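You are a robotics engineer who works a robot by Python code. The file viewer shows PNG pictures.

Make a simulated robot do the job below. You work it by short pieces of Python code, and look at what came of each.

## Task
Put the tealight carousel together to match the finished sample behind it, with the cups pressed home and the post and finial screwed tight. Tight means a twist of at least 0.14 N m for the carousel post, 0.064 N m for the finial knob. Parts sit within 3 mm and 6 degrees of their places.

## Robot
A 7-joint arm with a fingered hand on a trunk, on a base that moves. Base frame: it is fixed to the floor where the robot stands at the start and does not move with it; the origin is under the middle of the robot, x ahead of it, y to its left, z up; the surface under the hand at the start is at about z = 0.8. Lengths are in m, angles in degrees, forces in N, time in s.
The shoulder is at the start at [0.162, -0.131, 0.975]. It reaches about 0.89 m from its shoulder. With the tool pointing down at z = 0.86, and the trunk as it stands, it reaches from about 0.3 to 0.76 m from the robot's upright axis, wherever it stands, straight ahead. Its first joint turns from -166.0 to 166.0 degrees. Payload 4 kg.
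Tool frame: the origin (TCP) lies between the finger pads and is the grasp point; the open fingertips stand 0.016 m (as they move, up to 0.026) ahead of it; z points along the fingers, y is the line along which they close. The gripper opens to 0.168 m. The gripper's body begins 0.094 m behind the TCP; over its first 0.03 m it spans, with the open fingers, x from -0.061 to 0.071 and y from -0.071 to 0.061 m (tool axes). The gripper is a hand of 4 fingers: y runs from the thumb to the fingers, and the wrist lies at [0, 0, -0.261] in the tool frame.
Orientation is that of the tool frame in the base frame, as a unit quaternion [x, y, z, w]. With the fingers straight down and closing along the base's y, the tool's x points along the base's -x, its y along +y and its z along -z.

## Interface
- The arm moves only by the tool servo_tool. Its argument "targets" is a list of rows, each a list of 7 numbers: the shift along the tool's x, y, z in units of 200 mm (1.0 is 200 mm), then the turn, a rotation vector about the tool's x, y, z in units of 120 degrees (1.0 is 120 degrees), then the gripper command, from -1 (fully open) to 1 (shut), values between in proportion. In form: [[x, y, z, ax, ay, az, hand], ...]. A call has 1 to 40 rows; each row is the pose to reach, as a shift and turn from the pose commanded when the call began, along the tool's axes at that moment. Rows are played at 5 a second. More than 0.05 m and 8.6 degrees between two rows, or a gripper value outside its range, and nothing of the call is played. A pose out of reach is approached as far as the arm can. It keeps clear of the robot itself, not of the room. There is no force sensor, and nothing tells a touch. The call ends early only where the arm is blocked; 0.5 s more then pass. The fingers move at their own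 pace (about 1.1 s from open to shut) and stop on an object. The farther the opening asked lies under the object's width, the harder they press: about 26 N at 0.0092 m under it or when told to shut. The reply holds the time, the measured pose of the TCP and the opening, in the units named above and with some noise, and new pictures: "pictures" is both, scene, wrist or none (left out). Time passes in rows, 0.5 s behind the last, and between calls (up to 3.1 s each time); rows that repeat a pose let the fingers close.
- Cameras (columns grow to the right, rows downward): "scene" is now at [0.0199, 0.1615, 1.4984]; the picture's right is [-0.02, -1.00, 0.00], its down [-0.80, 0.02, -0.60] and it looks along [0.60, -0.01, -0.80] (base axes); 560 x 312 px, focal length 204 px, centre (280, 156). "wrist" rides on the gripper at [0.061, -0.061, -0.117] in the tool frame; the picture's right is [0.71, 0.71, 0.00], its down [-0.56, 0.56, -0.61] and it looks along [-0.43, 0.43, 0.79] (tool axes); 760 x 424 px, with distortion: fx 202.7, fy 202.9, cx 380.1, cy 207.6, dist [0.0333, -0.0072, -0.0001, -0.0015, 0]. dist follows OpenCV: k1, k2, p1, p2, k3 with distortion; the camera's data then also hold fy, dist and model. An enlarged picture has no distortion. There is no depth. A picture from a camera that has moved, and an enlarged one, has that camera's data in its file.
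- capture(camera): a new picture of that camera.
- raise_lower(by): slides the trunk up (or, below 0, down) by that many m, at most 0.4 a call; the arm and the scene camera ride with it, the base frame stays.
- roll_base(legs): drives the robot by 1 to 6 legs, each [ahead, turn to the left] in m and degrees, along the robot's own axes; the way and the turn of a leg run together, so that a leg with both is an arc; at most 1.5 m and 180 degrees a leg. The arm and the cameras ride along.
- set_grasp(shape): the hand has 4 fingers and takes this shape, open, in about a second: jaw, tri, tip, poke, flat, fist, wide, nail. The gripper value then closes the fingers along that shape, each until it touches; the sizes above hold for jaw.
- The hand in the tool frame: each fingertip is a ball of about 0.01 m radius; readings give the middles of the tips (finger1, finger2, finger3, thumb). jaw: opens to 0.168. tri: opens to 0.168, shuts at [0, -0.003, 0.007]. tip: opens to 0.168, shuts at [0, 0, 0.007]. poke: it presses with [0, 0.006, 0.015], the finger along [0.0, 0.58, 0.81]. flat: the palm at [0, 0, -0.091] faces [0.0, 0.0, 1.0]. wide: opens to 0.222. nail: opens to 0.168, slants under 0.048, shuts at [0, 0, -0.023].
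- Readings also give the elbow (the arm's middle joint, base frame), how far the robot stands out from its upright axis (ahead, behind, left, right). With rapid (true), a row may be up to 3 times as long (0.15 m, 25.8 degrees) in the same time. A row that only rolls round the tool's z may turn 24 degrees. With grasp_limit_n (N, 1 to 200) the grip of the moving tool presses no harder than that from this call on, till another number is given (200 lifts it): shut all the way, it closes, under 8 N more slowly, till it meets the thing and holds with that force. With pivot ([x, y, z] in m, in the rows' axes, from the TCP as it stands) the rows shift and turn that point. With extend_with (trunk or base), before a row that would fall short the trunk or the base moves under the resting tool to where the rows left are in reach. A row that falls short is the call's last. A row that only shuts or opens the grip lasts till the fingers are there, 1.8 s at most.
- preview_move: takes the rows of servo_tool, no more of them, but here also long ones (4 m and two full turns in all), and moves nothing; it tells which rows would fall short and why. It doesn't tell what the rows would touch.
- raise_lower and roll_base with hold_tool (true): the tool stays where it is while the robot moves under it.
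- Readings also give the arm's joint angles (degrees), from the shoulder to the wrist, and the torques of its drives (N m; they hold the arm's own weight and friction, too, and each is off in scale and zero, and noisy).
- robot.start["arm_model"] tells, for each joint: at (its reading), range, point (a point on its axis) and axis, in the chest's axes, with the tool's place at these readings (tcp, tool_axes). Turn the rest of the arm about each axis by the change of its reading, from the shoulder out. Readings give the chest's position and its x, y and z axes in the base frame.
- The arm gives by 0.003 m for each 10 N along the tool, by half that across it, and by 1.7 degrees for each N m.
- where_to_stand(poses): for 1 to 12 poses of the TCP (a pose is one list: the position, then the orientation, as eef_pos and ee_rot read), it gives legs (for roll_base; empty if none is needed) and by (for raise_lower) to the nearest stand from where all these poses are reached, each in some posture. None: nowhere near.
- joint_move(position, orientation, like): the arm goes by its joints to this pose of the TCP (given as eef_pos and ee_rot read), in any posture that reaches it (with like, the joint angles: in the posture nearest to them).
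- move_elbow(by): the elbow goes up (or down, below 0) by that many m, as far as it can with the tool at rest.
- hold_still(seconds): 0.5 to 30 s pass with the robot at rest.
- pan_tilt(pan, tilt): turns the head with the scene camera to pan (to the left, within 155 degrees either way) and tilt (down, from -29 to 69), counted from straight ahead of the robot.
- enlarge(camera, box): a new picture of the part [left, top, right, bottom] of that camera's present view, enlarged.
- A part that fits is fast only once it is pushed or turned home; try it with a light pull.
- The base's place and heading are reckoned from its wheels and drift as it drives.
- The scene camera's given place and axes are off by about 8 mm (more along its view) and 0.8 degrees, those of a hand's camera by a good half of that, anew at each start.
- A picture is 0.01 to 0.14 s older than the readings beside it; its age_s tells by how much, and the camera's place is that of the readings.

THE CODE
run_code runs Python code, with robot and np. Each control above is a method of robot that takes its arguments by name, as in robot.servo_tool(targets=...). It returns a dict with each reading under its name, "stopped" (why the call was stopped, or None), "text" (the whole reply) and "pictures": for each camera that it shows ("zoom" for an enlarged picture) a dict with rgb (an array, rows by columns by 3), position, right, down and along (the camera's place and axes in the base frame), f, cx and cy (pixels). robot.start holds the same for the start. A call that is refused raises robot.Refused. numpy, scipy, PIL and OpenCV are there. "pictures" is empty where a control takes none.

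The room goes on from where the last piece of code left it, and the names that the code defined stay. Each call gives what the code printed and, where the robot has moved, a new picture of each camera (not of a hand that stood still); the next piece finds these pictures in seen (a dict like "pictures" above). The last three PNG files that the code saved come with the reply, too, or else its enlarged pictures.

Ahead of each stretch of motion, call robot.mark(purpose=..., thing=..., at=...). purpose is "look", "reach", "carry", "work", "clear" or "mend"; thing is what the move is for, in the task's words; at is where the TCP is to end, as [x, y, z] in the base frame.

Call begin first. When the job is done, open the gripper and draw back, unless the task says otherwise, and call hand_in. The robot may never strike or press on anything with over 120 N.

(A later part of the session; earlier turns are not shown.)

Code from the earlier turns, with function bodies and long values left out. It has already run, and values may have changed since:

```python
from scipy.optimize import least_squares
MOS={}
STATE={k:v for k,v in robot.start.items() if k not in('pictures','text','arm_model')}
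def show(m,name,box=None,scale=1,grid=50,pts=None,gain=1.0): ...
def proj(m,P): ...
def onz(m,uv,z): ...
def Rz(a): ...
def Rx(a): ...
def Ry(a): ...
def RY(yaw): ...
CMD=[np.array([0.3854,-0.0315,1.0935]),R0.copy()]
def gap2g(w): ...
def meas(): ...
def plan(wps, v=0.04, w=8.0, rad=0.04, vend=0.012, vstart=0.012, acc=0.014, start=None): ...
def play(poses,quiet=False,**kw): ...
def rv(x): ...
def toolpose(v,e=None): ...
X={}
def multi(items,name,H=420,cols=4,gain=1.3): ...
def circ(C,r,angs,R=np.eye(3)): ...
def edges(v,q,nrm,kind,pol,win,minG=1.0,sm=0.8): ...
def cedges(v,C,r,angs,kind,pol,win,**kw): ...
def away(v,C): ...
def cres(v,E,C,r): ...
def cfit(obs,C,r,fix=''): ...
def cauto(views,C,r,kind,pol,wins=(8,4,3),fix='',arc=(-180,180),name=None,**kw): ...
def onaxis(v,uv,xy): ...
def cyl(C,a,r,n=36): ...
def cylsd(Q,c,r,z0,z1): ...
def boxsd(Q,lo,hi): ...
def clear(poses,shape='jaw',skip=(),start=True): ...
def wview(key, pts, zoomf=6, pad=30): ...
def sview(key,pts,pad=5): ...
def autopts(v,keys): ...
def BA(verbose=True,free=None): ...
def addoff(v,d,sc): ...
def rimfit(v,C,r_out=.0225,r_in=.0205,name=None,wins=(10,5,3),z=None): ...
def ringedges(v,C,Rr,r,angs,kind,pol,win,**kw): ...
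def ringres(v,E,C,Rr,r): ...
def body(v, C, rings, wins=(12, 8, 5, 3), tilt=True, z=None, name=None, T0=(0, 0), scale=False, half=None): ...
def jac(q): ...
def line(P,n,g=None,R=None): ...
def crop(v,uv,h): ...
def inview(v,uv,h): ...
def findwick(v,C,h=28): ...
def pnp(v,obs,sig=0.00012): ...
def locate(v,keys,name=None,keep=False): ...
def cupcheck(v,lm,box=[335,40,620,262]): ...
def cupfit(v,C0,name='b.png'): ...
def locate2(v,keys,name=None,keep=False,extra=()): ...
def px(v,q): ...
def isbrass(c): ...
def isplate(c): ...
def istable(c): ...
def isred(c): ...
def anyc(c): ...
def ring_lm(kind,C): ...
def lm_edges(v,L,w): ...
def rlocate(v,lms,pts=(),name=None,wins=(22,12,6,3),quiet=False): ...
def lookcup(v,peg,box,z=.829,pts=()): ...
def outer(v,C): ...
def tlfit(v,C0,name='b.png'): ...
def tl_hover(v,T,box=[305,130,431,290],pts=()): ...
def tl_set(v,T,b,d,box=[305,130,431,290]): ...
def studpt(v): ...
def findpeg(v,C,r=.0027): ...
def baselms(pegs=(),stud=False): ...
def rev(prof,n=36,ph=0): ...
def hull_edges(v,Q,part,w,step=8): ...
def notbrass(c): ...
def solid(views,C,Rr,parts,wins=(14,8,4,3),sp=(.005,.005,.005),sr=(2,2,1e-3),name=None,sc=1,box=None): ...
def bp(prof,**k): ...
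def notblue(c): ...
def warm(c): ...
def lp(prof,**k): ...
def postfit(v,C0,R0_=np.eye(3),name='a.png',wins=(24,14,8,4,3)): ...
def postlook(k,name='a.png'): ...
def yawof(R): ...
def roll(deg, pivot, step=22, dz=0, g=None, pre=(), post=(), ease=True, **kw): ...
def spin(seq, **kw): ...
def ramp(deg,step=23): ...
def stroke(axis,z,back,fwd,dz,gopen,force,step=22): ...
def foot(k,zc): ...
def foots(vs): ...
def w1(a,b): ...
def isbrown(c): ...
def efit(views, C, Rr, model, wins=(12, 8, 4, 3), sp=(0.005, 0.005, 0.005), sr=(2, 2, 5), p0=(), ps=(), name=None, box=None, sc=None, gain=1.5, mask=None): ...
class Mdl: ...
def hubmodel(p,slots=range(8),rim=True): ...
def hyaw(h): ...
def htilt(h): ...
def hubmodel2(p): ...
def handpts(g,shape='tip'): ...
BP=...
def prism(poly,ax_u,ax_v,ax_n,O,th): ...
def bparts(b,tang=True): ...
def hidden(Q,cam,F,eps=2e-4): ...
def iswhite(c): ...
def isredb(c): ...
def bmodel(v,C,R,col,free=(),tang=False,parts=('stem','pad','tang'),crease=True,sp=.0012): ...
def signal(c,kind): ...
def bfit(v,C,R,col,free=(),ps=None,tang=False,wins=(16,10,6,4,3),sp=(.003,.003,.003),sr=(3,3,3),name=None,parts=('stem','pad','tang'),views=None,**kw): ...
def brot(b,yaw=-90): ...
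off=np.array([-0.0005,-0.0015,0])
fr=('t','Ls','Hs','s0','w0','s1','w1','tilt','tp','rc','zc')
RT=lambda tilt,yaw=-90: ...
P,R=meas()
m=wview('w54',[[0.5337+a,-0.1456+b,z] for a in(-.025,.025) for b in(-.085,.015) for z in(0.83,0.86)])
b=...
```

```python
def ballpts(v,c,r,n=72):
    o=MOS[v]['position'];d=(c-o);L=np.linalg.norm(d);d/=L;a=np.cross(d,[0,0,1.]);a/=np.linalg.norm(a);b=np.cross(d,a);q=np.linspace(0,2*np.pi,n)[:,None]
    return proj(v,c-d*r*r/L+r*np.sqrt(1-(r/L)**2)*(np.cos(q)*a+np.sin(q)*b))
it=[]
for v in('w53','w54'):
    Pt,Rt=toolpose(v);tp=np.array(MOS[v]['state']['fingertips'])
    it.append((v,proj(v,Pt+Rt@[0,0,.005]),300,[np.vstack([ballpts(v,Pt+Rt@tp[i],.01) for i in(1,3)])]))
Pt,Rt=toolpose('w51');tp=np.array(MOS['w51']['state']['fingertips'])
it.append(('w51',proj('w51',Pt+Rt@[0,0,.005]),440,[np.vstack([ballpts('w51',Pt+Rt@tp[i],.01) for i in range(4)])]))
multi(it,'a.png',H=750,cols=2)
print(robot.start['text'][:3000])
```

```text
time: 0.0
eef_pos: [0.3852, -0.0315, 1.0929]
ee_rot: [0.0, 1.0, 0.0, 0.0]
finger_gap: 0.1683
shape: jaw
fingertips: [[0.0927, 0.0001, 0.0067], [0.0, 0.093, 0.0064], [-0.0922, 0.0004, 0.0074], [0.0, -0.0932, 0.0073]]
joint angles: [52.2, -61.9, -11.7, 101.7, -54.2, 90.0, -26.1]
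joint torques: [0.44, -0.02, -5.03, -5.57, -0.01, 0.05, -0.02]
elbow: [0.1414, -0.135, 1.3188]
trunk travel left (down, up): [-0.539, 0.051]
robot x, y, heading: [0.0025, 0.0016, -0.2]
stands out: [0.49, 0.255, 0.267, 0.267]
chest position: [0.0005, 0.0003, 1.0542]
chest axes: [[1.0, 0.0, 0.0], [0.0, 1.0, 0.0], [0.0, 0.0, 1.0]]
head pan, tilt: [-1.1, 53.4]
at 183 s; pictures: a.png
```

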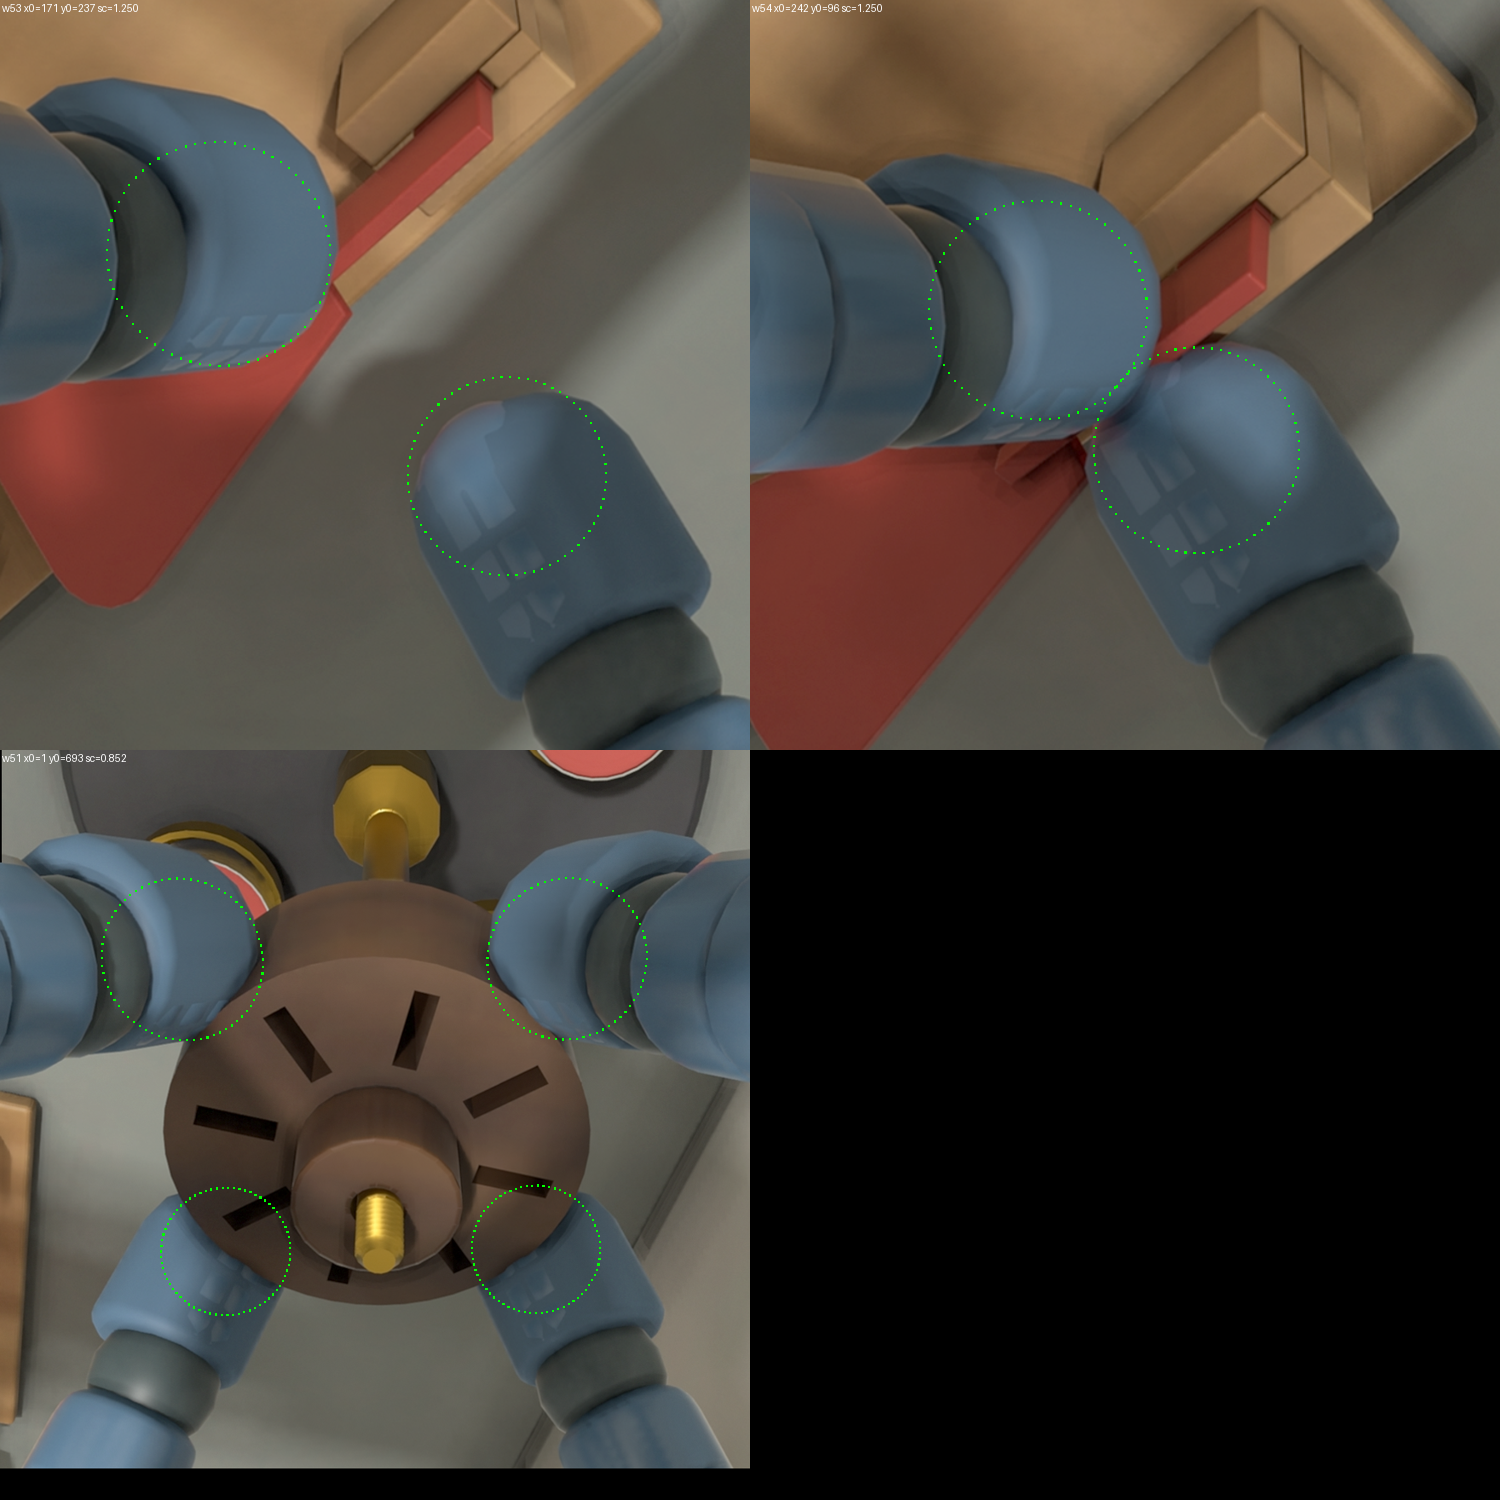

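```python
for uv in((652,213),(739,268),(535,325),(684,238),(705,250)): print(onz('w54',uv,0.832))
GO=gap2g(0.030)
P0=CMD[0].copy()
play([(P0,CMD[1],GO),(P0+[.0004,0,-.0005],CMD[1],GO),(P0+[.0008,-.0002,-.003],CMD[1],GO)])
P,R=meas()
m=wview('w55',[[0.5337+a,-0.1456+b,z] for a in(-.025,.025) for b in(-.085,.015) for z in(0.83,0.86)])
b=bfit('w55',np.array([0.5337,-0.1456,0.8438]),Rz(-90),'red',wins=(16,10,6,4,3),sp=(.003,.003,.001),sr=(1,1,1))
print(b['C'],brot(b),b['n'],b['inl'],b['res'],b['sd'],'in tool',R.T@(b['C']-P))
tp=np.array(STATE['fingertips'])
show('w55','b.png',scale=min(2,1100/max(m['rgb'].shape[:2])),gain=1.3,grid=100,pts=np.vstack([ballpts('w55',P+R@tp[i],.01) for i in(1,3)]))
```

```text
[ 0.5286 -0.14    0.832 ]
[ 0.5413 -0.1375  0.832 ]
[ 0.5297 -0.1613  0.832 ]
[ 0.5337 -0.1395  0.832 ]
[ 0.5366 -0.1388  0.832 ]
t 184.7 P [ 0.5335 -0.1613  0.8445] err mm [-1.6  0.5 -0.3] rot err [-0.24  0.16 -0.09] gap 0.0293 stopped None
  q [-7.5, 35.2, 21.3, 114.5, 3.8, 42.9, -30.2] tau [0.29, 0.37, -11.16, -4.59, 0.0, -0.08, -0.03] chest [0.0, -0.0009, 1.0548] base [0.0025, 0.0016, -0.2]
  tips [[0.1231, 0.0005, -0.0133], [-0.0004, 0.0245, 0.0069], [-0.1243, 0.0, -0.0117], [0.0003, -0.0235, 0.0072]]
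[ 0.533  -0.1451  0.8427] [-0.11 -2.57 -0.7 ] 179 166 0.41 [0.26 0.23 0.55 0.26 0.24 0.12] in tool [ 0.0163 -0.0005  0.0009]
at 185 s; pictures: scene, wrist, b.png
```

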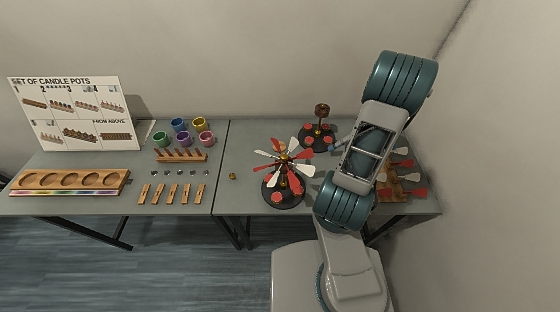

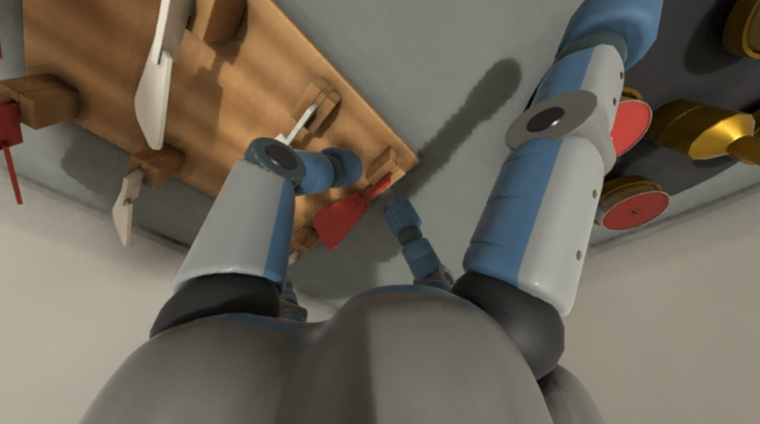

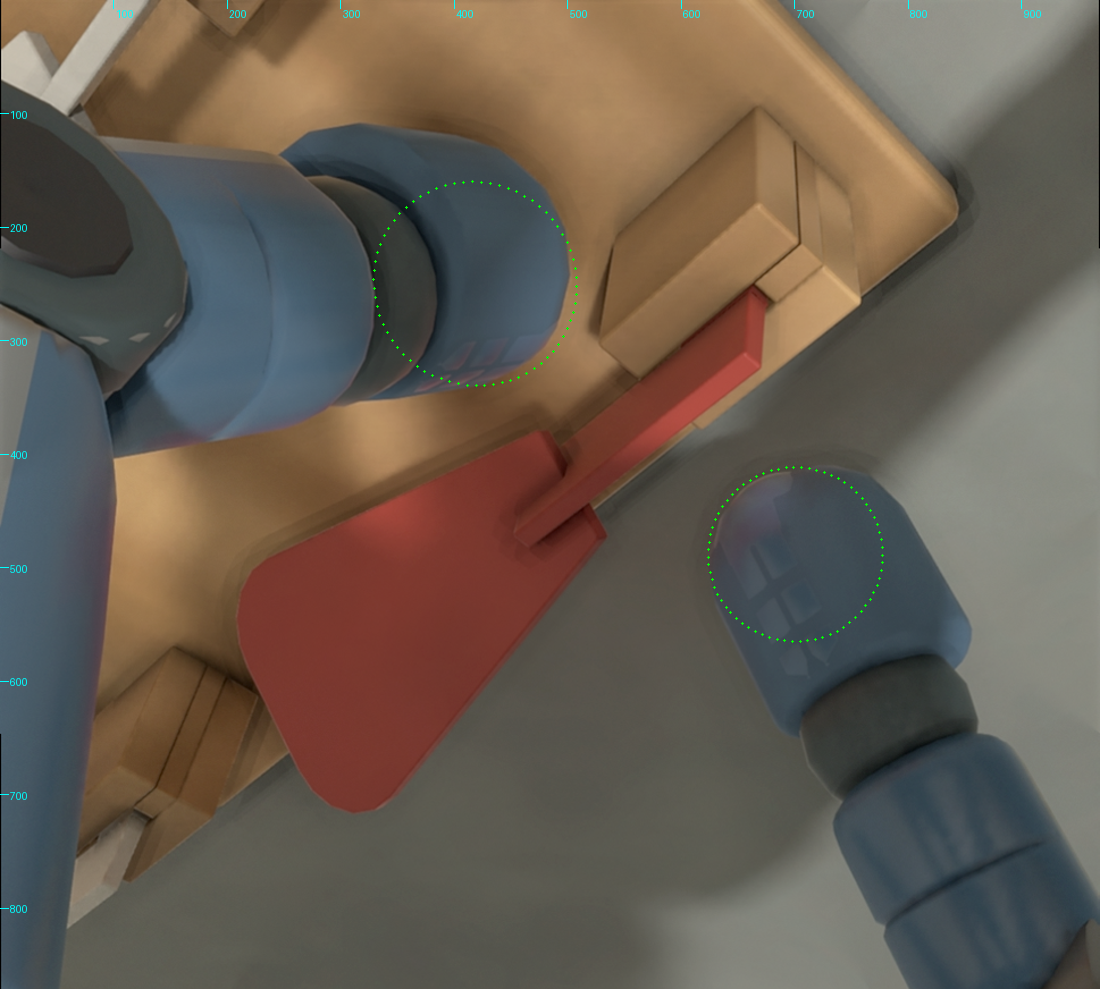

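```python
play([(CMD[0],CMD[1],1.0)],grasp_limit_n=10)
P,R=meas()
m=wview('w56',[[0.5337+a,-0.1456+b,z] for a in(-.025,.025) for b in(-.085,.015) for z in(0.83,0.86)])
b=bfit('w56',np.array([0.5337,-0.1456,0.8438]),Rz(-90),'red',wins=(16,10,6,4,3),sp=(.003,.003,.001),sr=(2,2,2))
print(b['C'],brot(b),b['n'],b['inl'],b['res'],b['sd'],'in tool',R.T@(b['C']-P))
tp=np.array(STATE['fingertips'])
show('w56','b.png',scale=min(2,1100/max(m['rgb'].shape[:2])),gain=1.3,grid=100,pts=np.vstack([ballpts('w56',P+R@tp[i],.01) for i in(1,3)]))
```

```text
t 186.2 P [ 0.534  -0.1617  0.8473] err mm [-1.1  0.1  2.5] rot err [-0.24  0.16 -0.25] gap 0.0064 stopped None
  q [-7.5, 35.2, 21.2, 114.4, 3.9, 43.1, -30.3] tau [0.25, -0.41, -9.45, -4.47, -0.06, -0.11, -0.02] chest [-0.0006, -0.0003, 1.0546] base [0.0025, 0.0016, -0.2]
  tips [[0.1188, -0.0001, -0.0078], [-0.001, 0.0077, 0.0047], [-0.1189, 0.0001, -0.0078], [0.0002, -0.0096, 0.0051]]
[ 0.5345 -0.1458  0.8444] [-0.45 -2.16 -0.85] 125 116 0.44 [0.32 0.28 0.68 0.32 0.36 0.14] in tool [0.0161 0.0005 0.002 ]
at 186 s; pictures: scene, wrist, b.png
```

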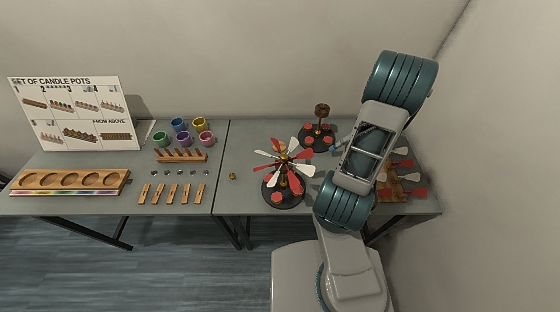

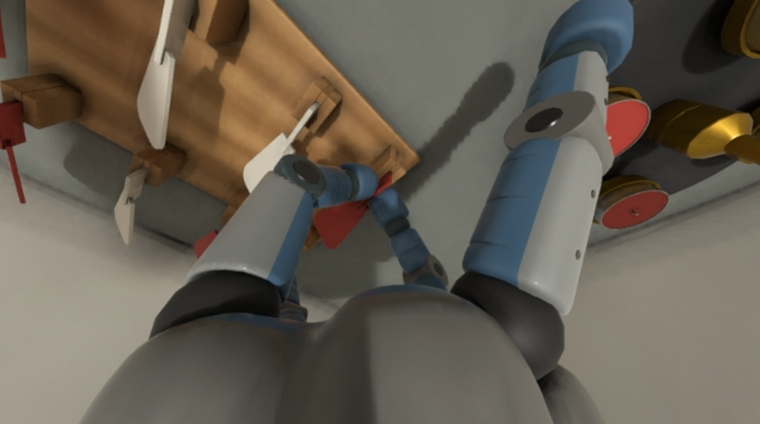

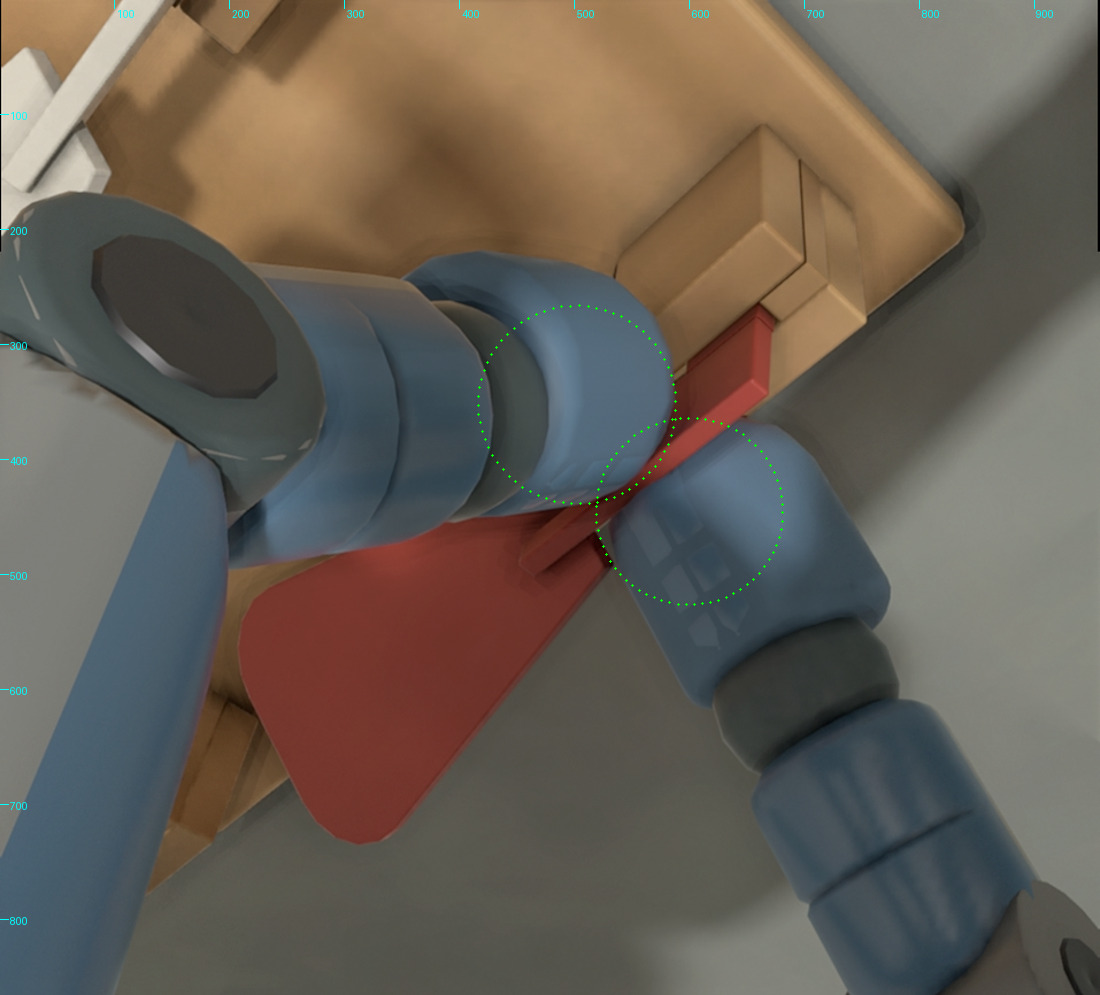

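```python
robot.mark(purpose='carry',thing='red blade',at=[0.639,-0.029,0.991])
P0=CMD[0].copy()
play(plan([([P0[0]-0.0008,P0[1],0.885],None,None)],v=0.014,vstart=0.006,vend=0.010))
P,R=meas()
BT0=(np.array([0.0161,0.0005,0.002]),RT(-3).T@Rz(-90))
m=wview('w57',[P+R@[a,b,z] for a in(-.075,.028) for b in(-.022,.022) for z in(0,0.035)])
b=bfit('w57',P+R@BT0[0],R@BT0[1],'red',wins=(24,16,10,6,4,3),sp=(.003,.003,.003),sr=(3,3,3),name='a.png')
print(b['C'],brot(b),b['n'],b['inl'],b['res'],b['sd'],'in tool',R.T@(b['C']-P))
show('w57','b.png',scale=min(2,1100/max(m['rgb'].shape[:2])),gain=1.3,grid=100)
```

```text
t 187.5 P [ 0.5346 -0.1613  0.8845] err mm [ 0.3  0.5 -0.5] rot err [-0.16  0.08 -0.16] gap 0.0038 stopped None
  q [-7.2, 34.7, 16.1, 112.7, 4.4, 49.9, -30.8] tau [0.62, -0.07, -10.24, -5.42, 0.12, 0.04, 0.01] chest [-0.0002, -0.0004, 1.0545] base [0.0025, 0.0016, -0.2]
  tips [[0.1053, 0.0003, 0.0002], [0.0008, 0.0095, 0.0053], [-0.1042, -0.0002, 0.0015], [-0.0004, -0.0098, 0.0061]]
[ 0.5348 -0.1449  0.8822] [ 0.91 -2.11 -0.56] 117 103 0.55 [0.45 0.38 0.94 0.43 0.34 0.18] in tool [0.0165 0.0002 0.0014]
at 188 s; pictures: scene, wrist, a.png, b.png
```

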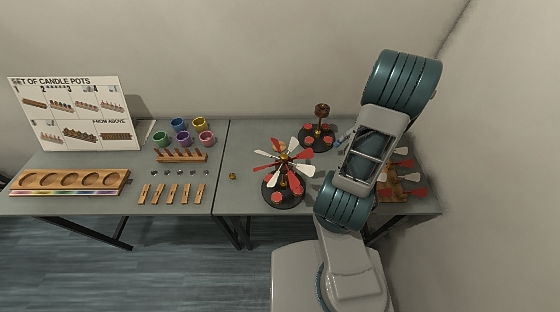

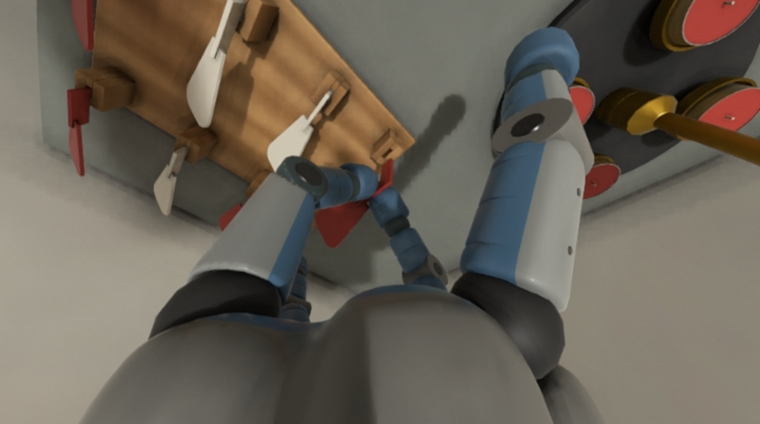

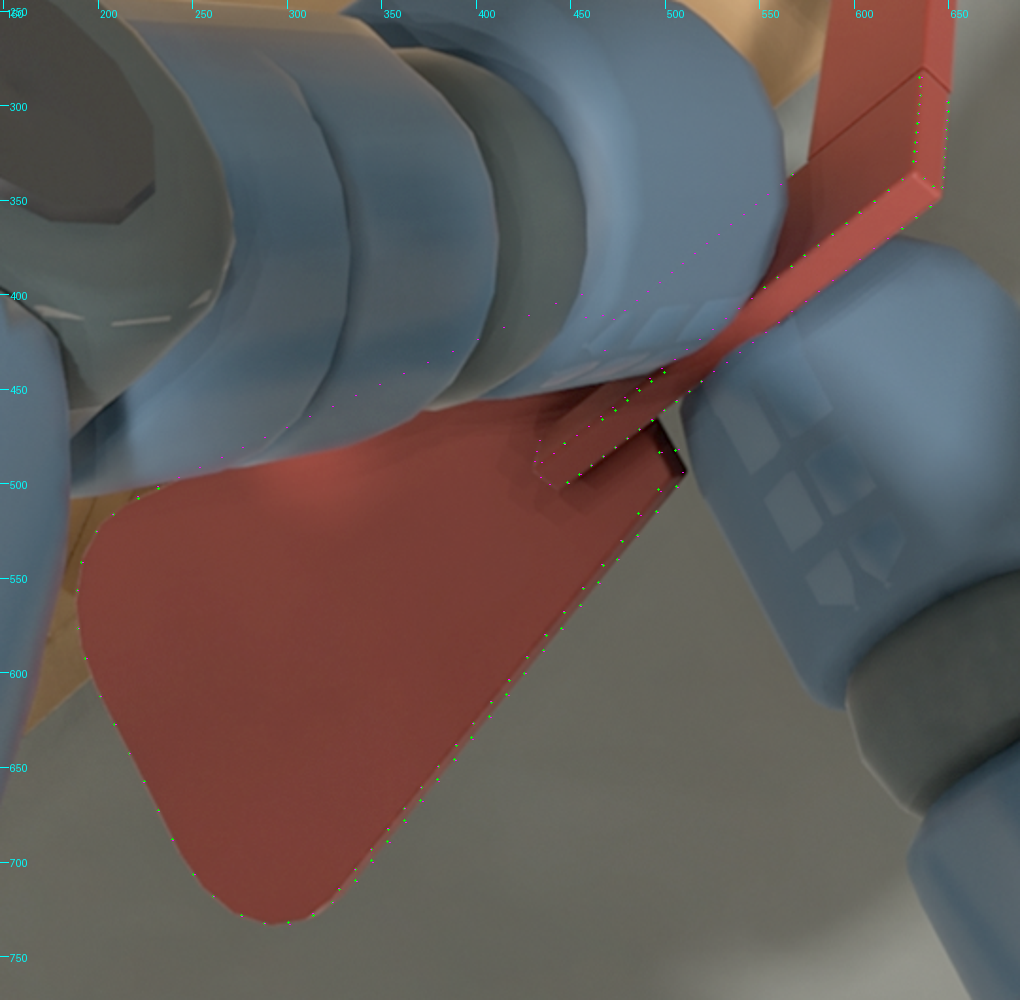

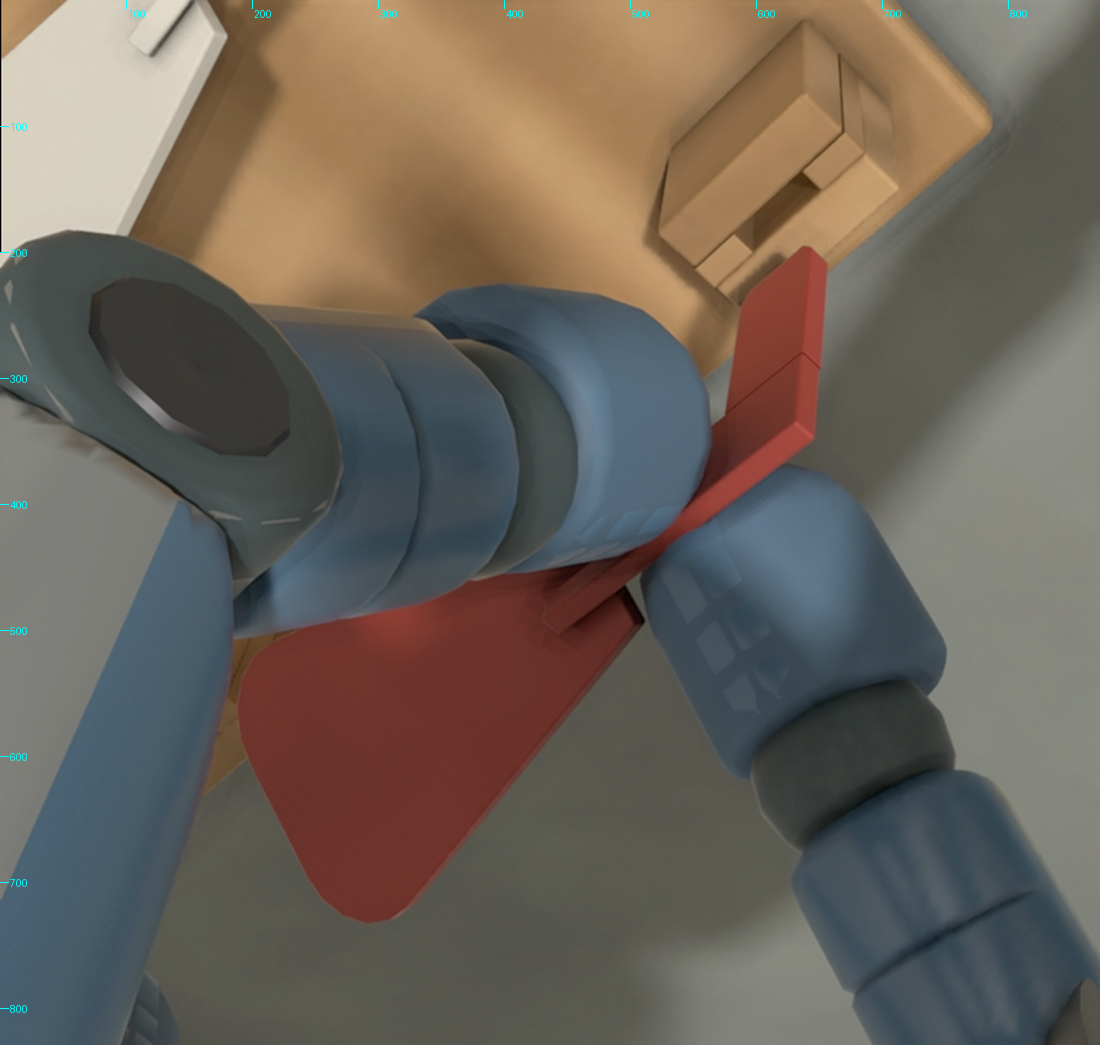

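```python
BP.update(td=.019,tl=.010)
fr=('td','tl','t0')
b=bfit('w57',b['C'],b['R'],'red',free=fr,ps=[.004,.002,.0005],tang=True,wins=(20,12,6,4,3),sp=(.003,.003,.003),sr=(3,3,3),name='a.png',box=[540,170,700,370],sc=5)
print(b['C'],brot(b),b['p']*1000,b['n'],b['inl'],b['res'],b['sd'],'in tool',R.T@(b['C']-P))
show('w57','b.png',box=[570,180,680,290],scale=9,gain=1.5,grid=10)
r=robot.capture(camera='wrist'); print(r.get('fingertips'),r.get('finger_gap'))
```

```text
[ 0.5342 -0.1444  0.8835] [ 1.49 -2.2  -0.33] [23.8716 10.4091 -0.2596] 161 149 0.32 [0.36 0.32 0.75 0.34 0.29 0.16] in tool [ 0.0169 -0.0004  0.0001]
None None
at 188 s; pictures: a.png, b.png
```

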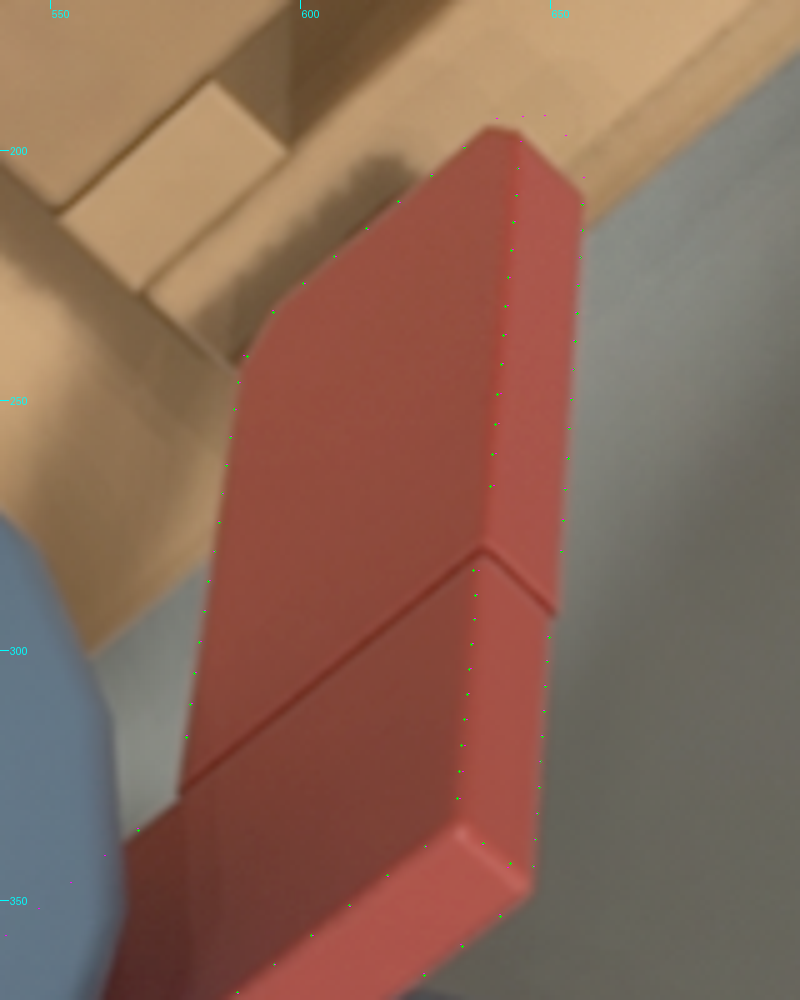

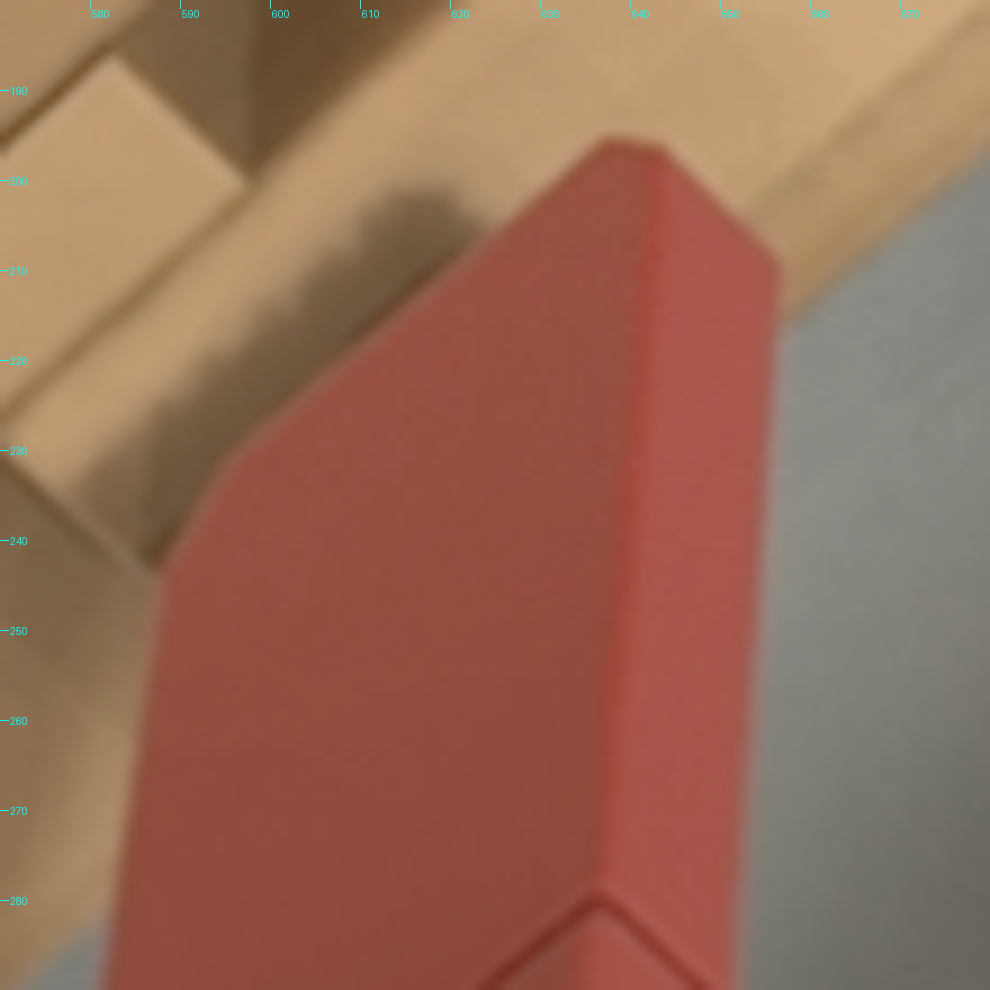

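```python
BP.update(td=.0238,tl=.010,t0=0.,ch=.0012,chz=.0012,bv=.0004,bp=.0002,gr=0.,gw=0.,Ls=.035)
def bparts(b,tang=True):
    ex,ey,ez=np.eye(3)
    P={'stem':prism([[0,0],[b['Ls'],0],[b['Ls'],-b['Hs']],[0,-b['Hs']]],ex,ez,ey,np.zeros(3),b['t'])}
    a=np.radians(b['tilt']*1000);v=np.array([0,np.cos(a),np.sin(a)]);n=np.array([0,-np.sin(a),np.cos(a)])
    al=np.arctan2(b['w1']-b['w0'],b['s1']-b['s0']);rc=b['rc'];cx=b['s1']-rc;cy=b['w0']+(cx-b['s0'])*np.tan(al)-rc/np.cos(al)
    arc=[[cx+rc*np.cos(q),cy+rc*np.sin(q)] for q in np.linspace(np.pi/2+al,0,6)]
    P['pad']=prism([[b['s0'],b['w0']]]+arc+[[p[0],-p[1]] for p in arc[::-1]]+[[b['s0'],-b['w0']]],ex,v,n,np.array([0,0,b['zc']]),b['tp'])
    if tang:
        x0,x1,z0,z1,c,cz=b['t0'],b['t0']+b['tl'],-b['Hs'],-b['Hs']-b['td'],b['ch'],b['chz']
        P['tang']=prism([[x0,z0],[x1,z0],[x1,z1+cz],[x1-c,z1],[x0+c,z1],[x0,z1+cz]],ex,ez,ey,np.zeros(3),b['t'])
    return P
def bmodel(v,C,R,col,free=(),tang=False,parts=('stem','pad','tang'),crease=True,sp=.0012,zmin=None):
    cam=R.T@(MOS[v]['position']-C);P0=bparts(BP,tang);sel=[]
    for k,(E,F) in P0.items():
        if k not in parts: continue
        for j,(A,B,n1,n2) in enumerate(E):
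            Mid=(A+B)/2;u=(cam-Mid)/np.linalg.norm(cam-Mid);f1,f2=n1@u,n2@u
            if max(f1,f2)<=0.03: continue
            sil=min(f1,f2)<=0.03
            if not sil and (not crease or n1@n2>.5 or min(f1,f2)<.25 or k=='pad'): continue
            L=np.linalg.norm(B-A);n=max(1,int(L/(sp*(1.7 if k=='pad' else .8 if k=='tang' else 1))));ts=(np.arange(n)+.5)/n;ts=.5+(ts-.5)*max(0,1-.0008/L);Q=A+ts[:,None]*(B-A);ok=np.ones(n,bool)
            if k!='pad' and abs(A[2]+BP['Hs'])<1e-6 and abs(B[2]+BP['Hs'])<1e-6:
                ok&=(Q[:,0]>BP['t0']+BP['tl']+.0005)&(k=='stem')
            if k=='stem': ok&=Q[:,0]<BP['s0']-.001
            if zmin is not None and k=='tang': ok&=Q[:,2]>zmin
            for k2,(E2,F2) in P0.items():
                if k2!=k: ok&=~hidden(Q,cam,F2,-3e-4)
            T=(B-A)/L;m=np.cross(T,u);m/=np.linalg.norm(m);m*=np.sign(m@(n1+n2))
            if ok.any(): sel.append((k,j,ts[ok],sil,m))
    inside=isredb if col=='red' else iswhite;cache={}
    def model(p):
        key=tuple(np.round(p,12))
        if key in cache: return cache[key]
        b=dict(BP,**dict(zip(free,p)));P=bparts(b,tang);M=Mdl()
        for k,j,ts,sil,m in sel:
            A,B,n1,n2=P[k][0][j];T=(B-A)/np.linalg.norm(B-A);rho={'stem':b['bv'],'pad':b['bp'],'tang':0}[k]*(n1@n2<.5);nn=(n1+n2)
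            if sil: g=dict(kind='redn' if col=='red' else 'B',pol=-1 if col=='red' else 0,ins=inside,out=notblue,d=3,minG=1.5);o=-rho*nn+(rho+b['gr' if col=='red' else 'gw'])*m
            else: g=dict(kind='log',pol=0,ins=inside,out=inside,d=3,minG=1.0,wmax=4);o=-rho*nn+rho*nn/np.linalg.norm(nn)
            M.add(A+ts[:,None]*(B-A)+o,T,nn,part=k,sil=sil,**g)
        if len(cache)>200: cache.clear()
        cache[key]=M.out();return cache[key]
    return model
def bfit(v,C,R,col,free=(),ps=None,tang=False,wins=(16,10,6,4,3),sp=(.003,.003,.003),sr=(3,3,3),name=None,parts=('stem','pad','tang'),views=None,zmin=None,**kw):
    md=bmodel(v,np.array(C),R,col,free,tang,parts,zmin=zmin)
    o=efit(views or [v],C,R,md,wins=wins,sp=sp,sr=sr,p0=[BP[k] for k in free],ps=ps or [.003]*len(free),name=name,**kw);o['md']=md;return o
INST=[('w53b',[0.3471,-0.2704,0.8437],'red',False),('w53b',[0.409,-0.271,0.8437],'white',False),('w53c',[0.4098,-0.145,0.8444],'white',False),('w53c',[0.4714,-0.1455,0.8436],'white',False),('w53',[0.5337,-0.1456,0.8438],'red',False),('w55',[0.533,-0.1451,0.8427],'red',False),('w57',[0.5342,-0.1444,0.8835],'red',True)]
FR=('t','s0','w0','s1','w1','tilt','tp','rc','zc','td','ch','chz','bv','bp','gr','gw','Hs')
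PS=np.array([.0002,.0002,.001,.002,.002,.002,.0003,.002,.001,.002,.001,.001,.0003,.0002,.0001,.0001,.0001])
PRI=np.array([.0024,.027,.007,.084,.02,.04,.002,.0095,-.004,.0238,.0012,.0012,.0004,.0002,0,0,.012])
def jointfit(INST,it=2):
    st=[(np.array(C,float),Rz(-90)@(Rx(-2) if v in('w55','w57') else np.eye(3))) for v,C,col,tg in INST]
    for _ in range(it):
        F=[bfit(v,C,R,col,free=FR,ps=[1e-6]*len(FR),tang=tg,wins=(16,8,4,3) if _==0 else (4,3),sp=(.002,.002,.001)) for (v,_c,col,tg),(C,R) in zip(INST,st)]
        def f(x,det=False):
            p=x[:len(FR)];out=[]
            for i,b in enumerate(F):
                e=x[len(FR)+6*i:][:6];Q,Tn,On,G=b['md'](p);v,idx,E,gi=b['obs'][0];Rm=rv(e[3:])@b['R'];Qw=Q[idx]@Rm.T+b['C']+e[:3];q=proj(v,Qw);t=proj(v,Qw+1e-4*Tn[idx]@Rm.T)-q;n=np.stack([t[:,1],-t[:,0]],1);n/=np.linalg.norm(n,axis=1)[:,None]+1e-12
                r=((E-q)*n).sum(1);out.append(r if det else np.sign(r)*np.sqrt(np.log1p((r/.5)**2))*.5/.8)
                if not det and not INST[i][3]: out.append([(b['C'][2]+e[2]-0.8440)/.0007])
            return out if det else np.concatenate(out+[(p-PRI)/PS])
        x=np.r_[[BP[k] for k in FR],np.zeros(6*len(F))];s=least_squares(f,x,x_scale=[1e-3]*len(FR)+([1e-3]*3+[.02]*3)*len(F));x=s.x
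        BP.update({k:float(t) for k,t in zip(FR,x)});st=[(b['C']+x[len(FR)+6*i:][:3],rv(x[len(FR)+6*i+3:][:3])@b['R']) for i,b in enumerate(F)]
    sd=np.sqrt(np.diag(np.linalg.inv(s.jac.T@s.jac)))
    print({k:(round(1000*BP[k],2),round(1000*float(d),2)) for k,d in zip(FR,sd)})
    for (v,_c,col,tg),(C,R),r in zip(INST,st,f(x,True)): print(v,col,C,brot({'R':R}),len(r),round(np.median(np.abs(r)),2))
    return st
import time;t0=time.time()
st=jointfit(INST);print(time.time()-t0)
b=bfit('w57',*st[-1],'red',tang=True,wins=(4,3),name='a.png');print(b['C'],brot(b),b['res'],b['sd'],R.T@(b['C']-P))
```

```text
{'t': (2.55, 0.05), 's0': (27.09, 0.09), 'w0': (7.01, 0.04), 's1': (84.67, 0.33), 'w1': (19.99, 0.08), 'tilt': (40.29, 0.17), 'tp': (2.23, 0.08), 'rc': (9.95, 0.11), 'zc': (-3.88, 0.05), 'td': (20.54, 0.53), 'ch': (1.2, 0.22), 'chz': (1.9, 0.24), 'bv': (0.13, 0.06), 'bp': (0.4, 0.11), 'gr': (-0.05, 0.03), 'gw': (-0.02, 0.03), 'Hs': (11.87, 0.08)}
w53b red [ 0.3473 -0.2703  0.8439] [1.48 0.32 0.06] 121 0.14
w53b white [ 0.4096 -0.2697  0.8447] [ 1.63  0.19 -0.09] 138 0.09
w53c white [ 0.4099 -0.1451  0.8446] [ 1.55  0.01 -0.14] 131 0.16
w53c white [ 0.4715 -0.1456  0.8439] [ 2.23  0.   -0.03] 94 0.09
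w53 red [ 0.5337 -0.1456  0.8438] [ 1.1  -0.18 -0.33] 111 0.12
w55 red [ 0.5325 -0.1446  0.8437] [ 0.96 -2.07 -0.26] 144 0.1
w57 red [ 0.5327 -0.1429  0.8869] [ 3.51 -0.74  0.46] 157 0.19
33.31436824798584
[ 0.5327 -0.1429  0.8868] [ 3.49 -0.75  0.45] 0.2 [0.14 0.1  0.31 0.16 0.12 0.08] [ 0.0182 -0.0019 -0.0033]
at 188 s; pictures: a.png
```

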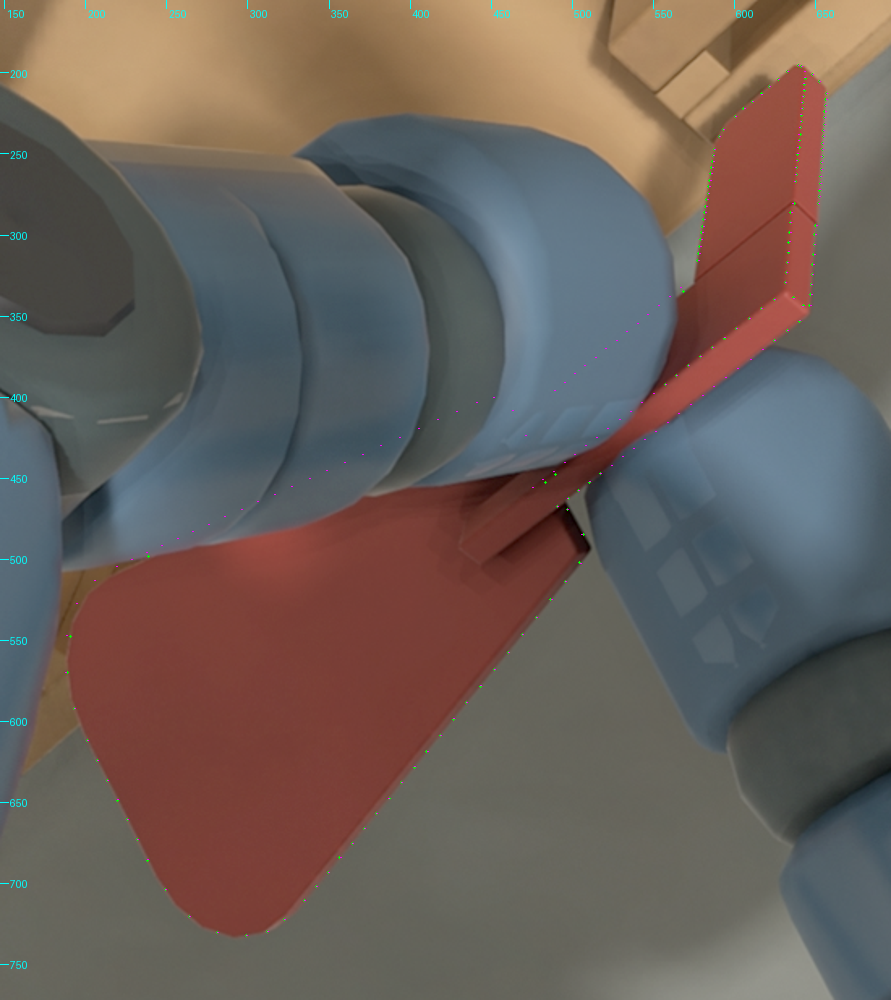

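```python
for v in('w54','w55','w56','w57'):
    Pt,Rt=toolpose(v)
    for dz in(0.0,0.003):
        C0=np.array([0.5337,-0.1456,0.8438]) if v!='w57' else Pt+Rt@[0.0165,0.0002,0.0014]
        C0=C0+(MOS[v]['position']-C0)/0.12*dz
        b=bfit(v,C0,Rz(-90),'red',wins=(16,8,4,3),sp=(.005,.005,.005),name='a.png' if v=='w56' else 'b.png' if v=='w57' else None)
        print(v,dz,b['C'],brot(b),b['n'],b['res'],b['sd'],'in tool',Rt.T@(b['C']-Pt))
```

```text
w54 0.0 [ 0.533  -0.1448  0.8452] [ 0.58 -1.73 -0.98] 85 0.12 [0.38 0.32 0.79 0.36 0.36 0.16] in tool [0.017  0.0004 0.003 ]
w54 0.003 [ 0.533  -0.1447  0.8453] [ 0.63 -1.74 -0.96] 85 0.12 [0.37 0.32 0.79 0.36 0.36 0.16] in tool [0.017  0.0003 0.0029]
w55 0.0 [ 0.5326 -0.1447  0.8436] [ 0.89 -2.03 -0.29] 144 0.12 [0.27 0.23 0.57 0.26 0.27 0.12] in tool [ 0.0166 -0.0009 -0.    ]
w55 0.003 [ 0.5326 -0.1447  0.8436] [ 0.92 -2.05 -0.27] 144 0.11 [0.27 0.23 0.57 0.26 0.27 0.12] in tool [ 0.0167 -0.0009 -0.0001]
w56 0.0 [ 0.5337 -0.1449  0.8463] [ 0.98 -1.35 -0.21] 94 0.1 [0.32 0.28 0.68 0.3  0.34 0.14] in tool [ 0.0168 -0.0004  0.0001]
w56 0.003 [ 0.5337 -0.1449  0.8463] [ 1.02 -1.36 -0.19] 94 0.11 [0.32 0.28 0.67 0.3  0.34 0.14] in tool [ 0.0168 -0.0004  0.    ]
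w57 0.0 [ 0.5344 -0.1444  0.8833] [ 1.98 -1.51 -0.1 ] 87 0.14 [0.4  0.34 0.83 0.37 0.36 0.16] in tool [ 0.0169 -0.0003  0.0003]
w57 0.003 [ 0.5343 -0.1444  0.8834] [ 2.04 -1.52 -0.08] 88 0.14 [0.4  0.34 0.83 0.37 0.35 0.16] in tool [ 0.017  -0.0003  0.0001]
at 188 s; pictures: a.png, b.png
```

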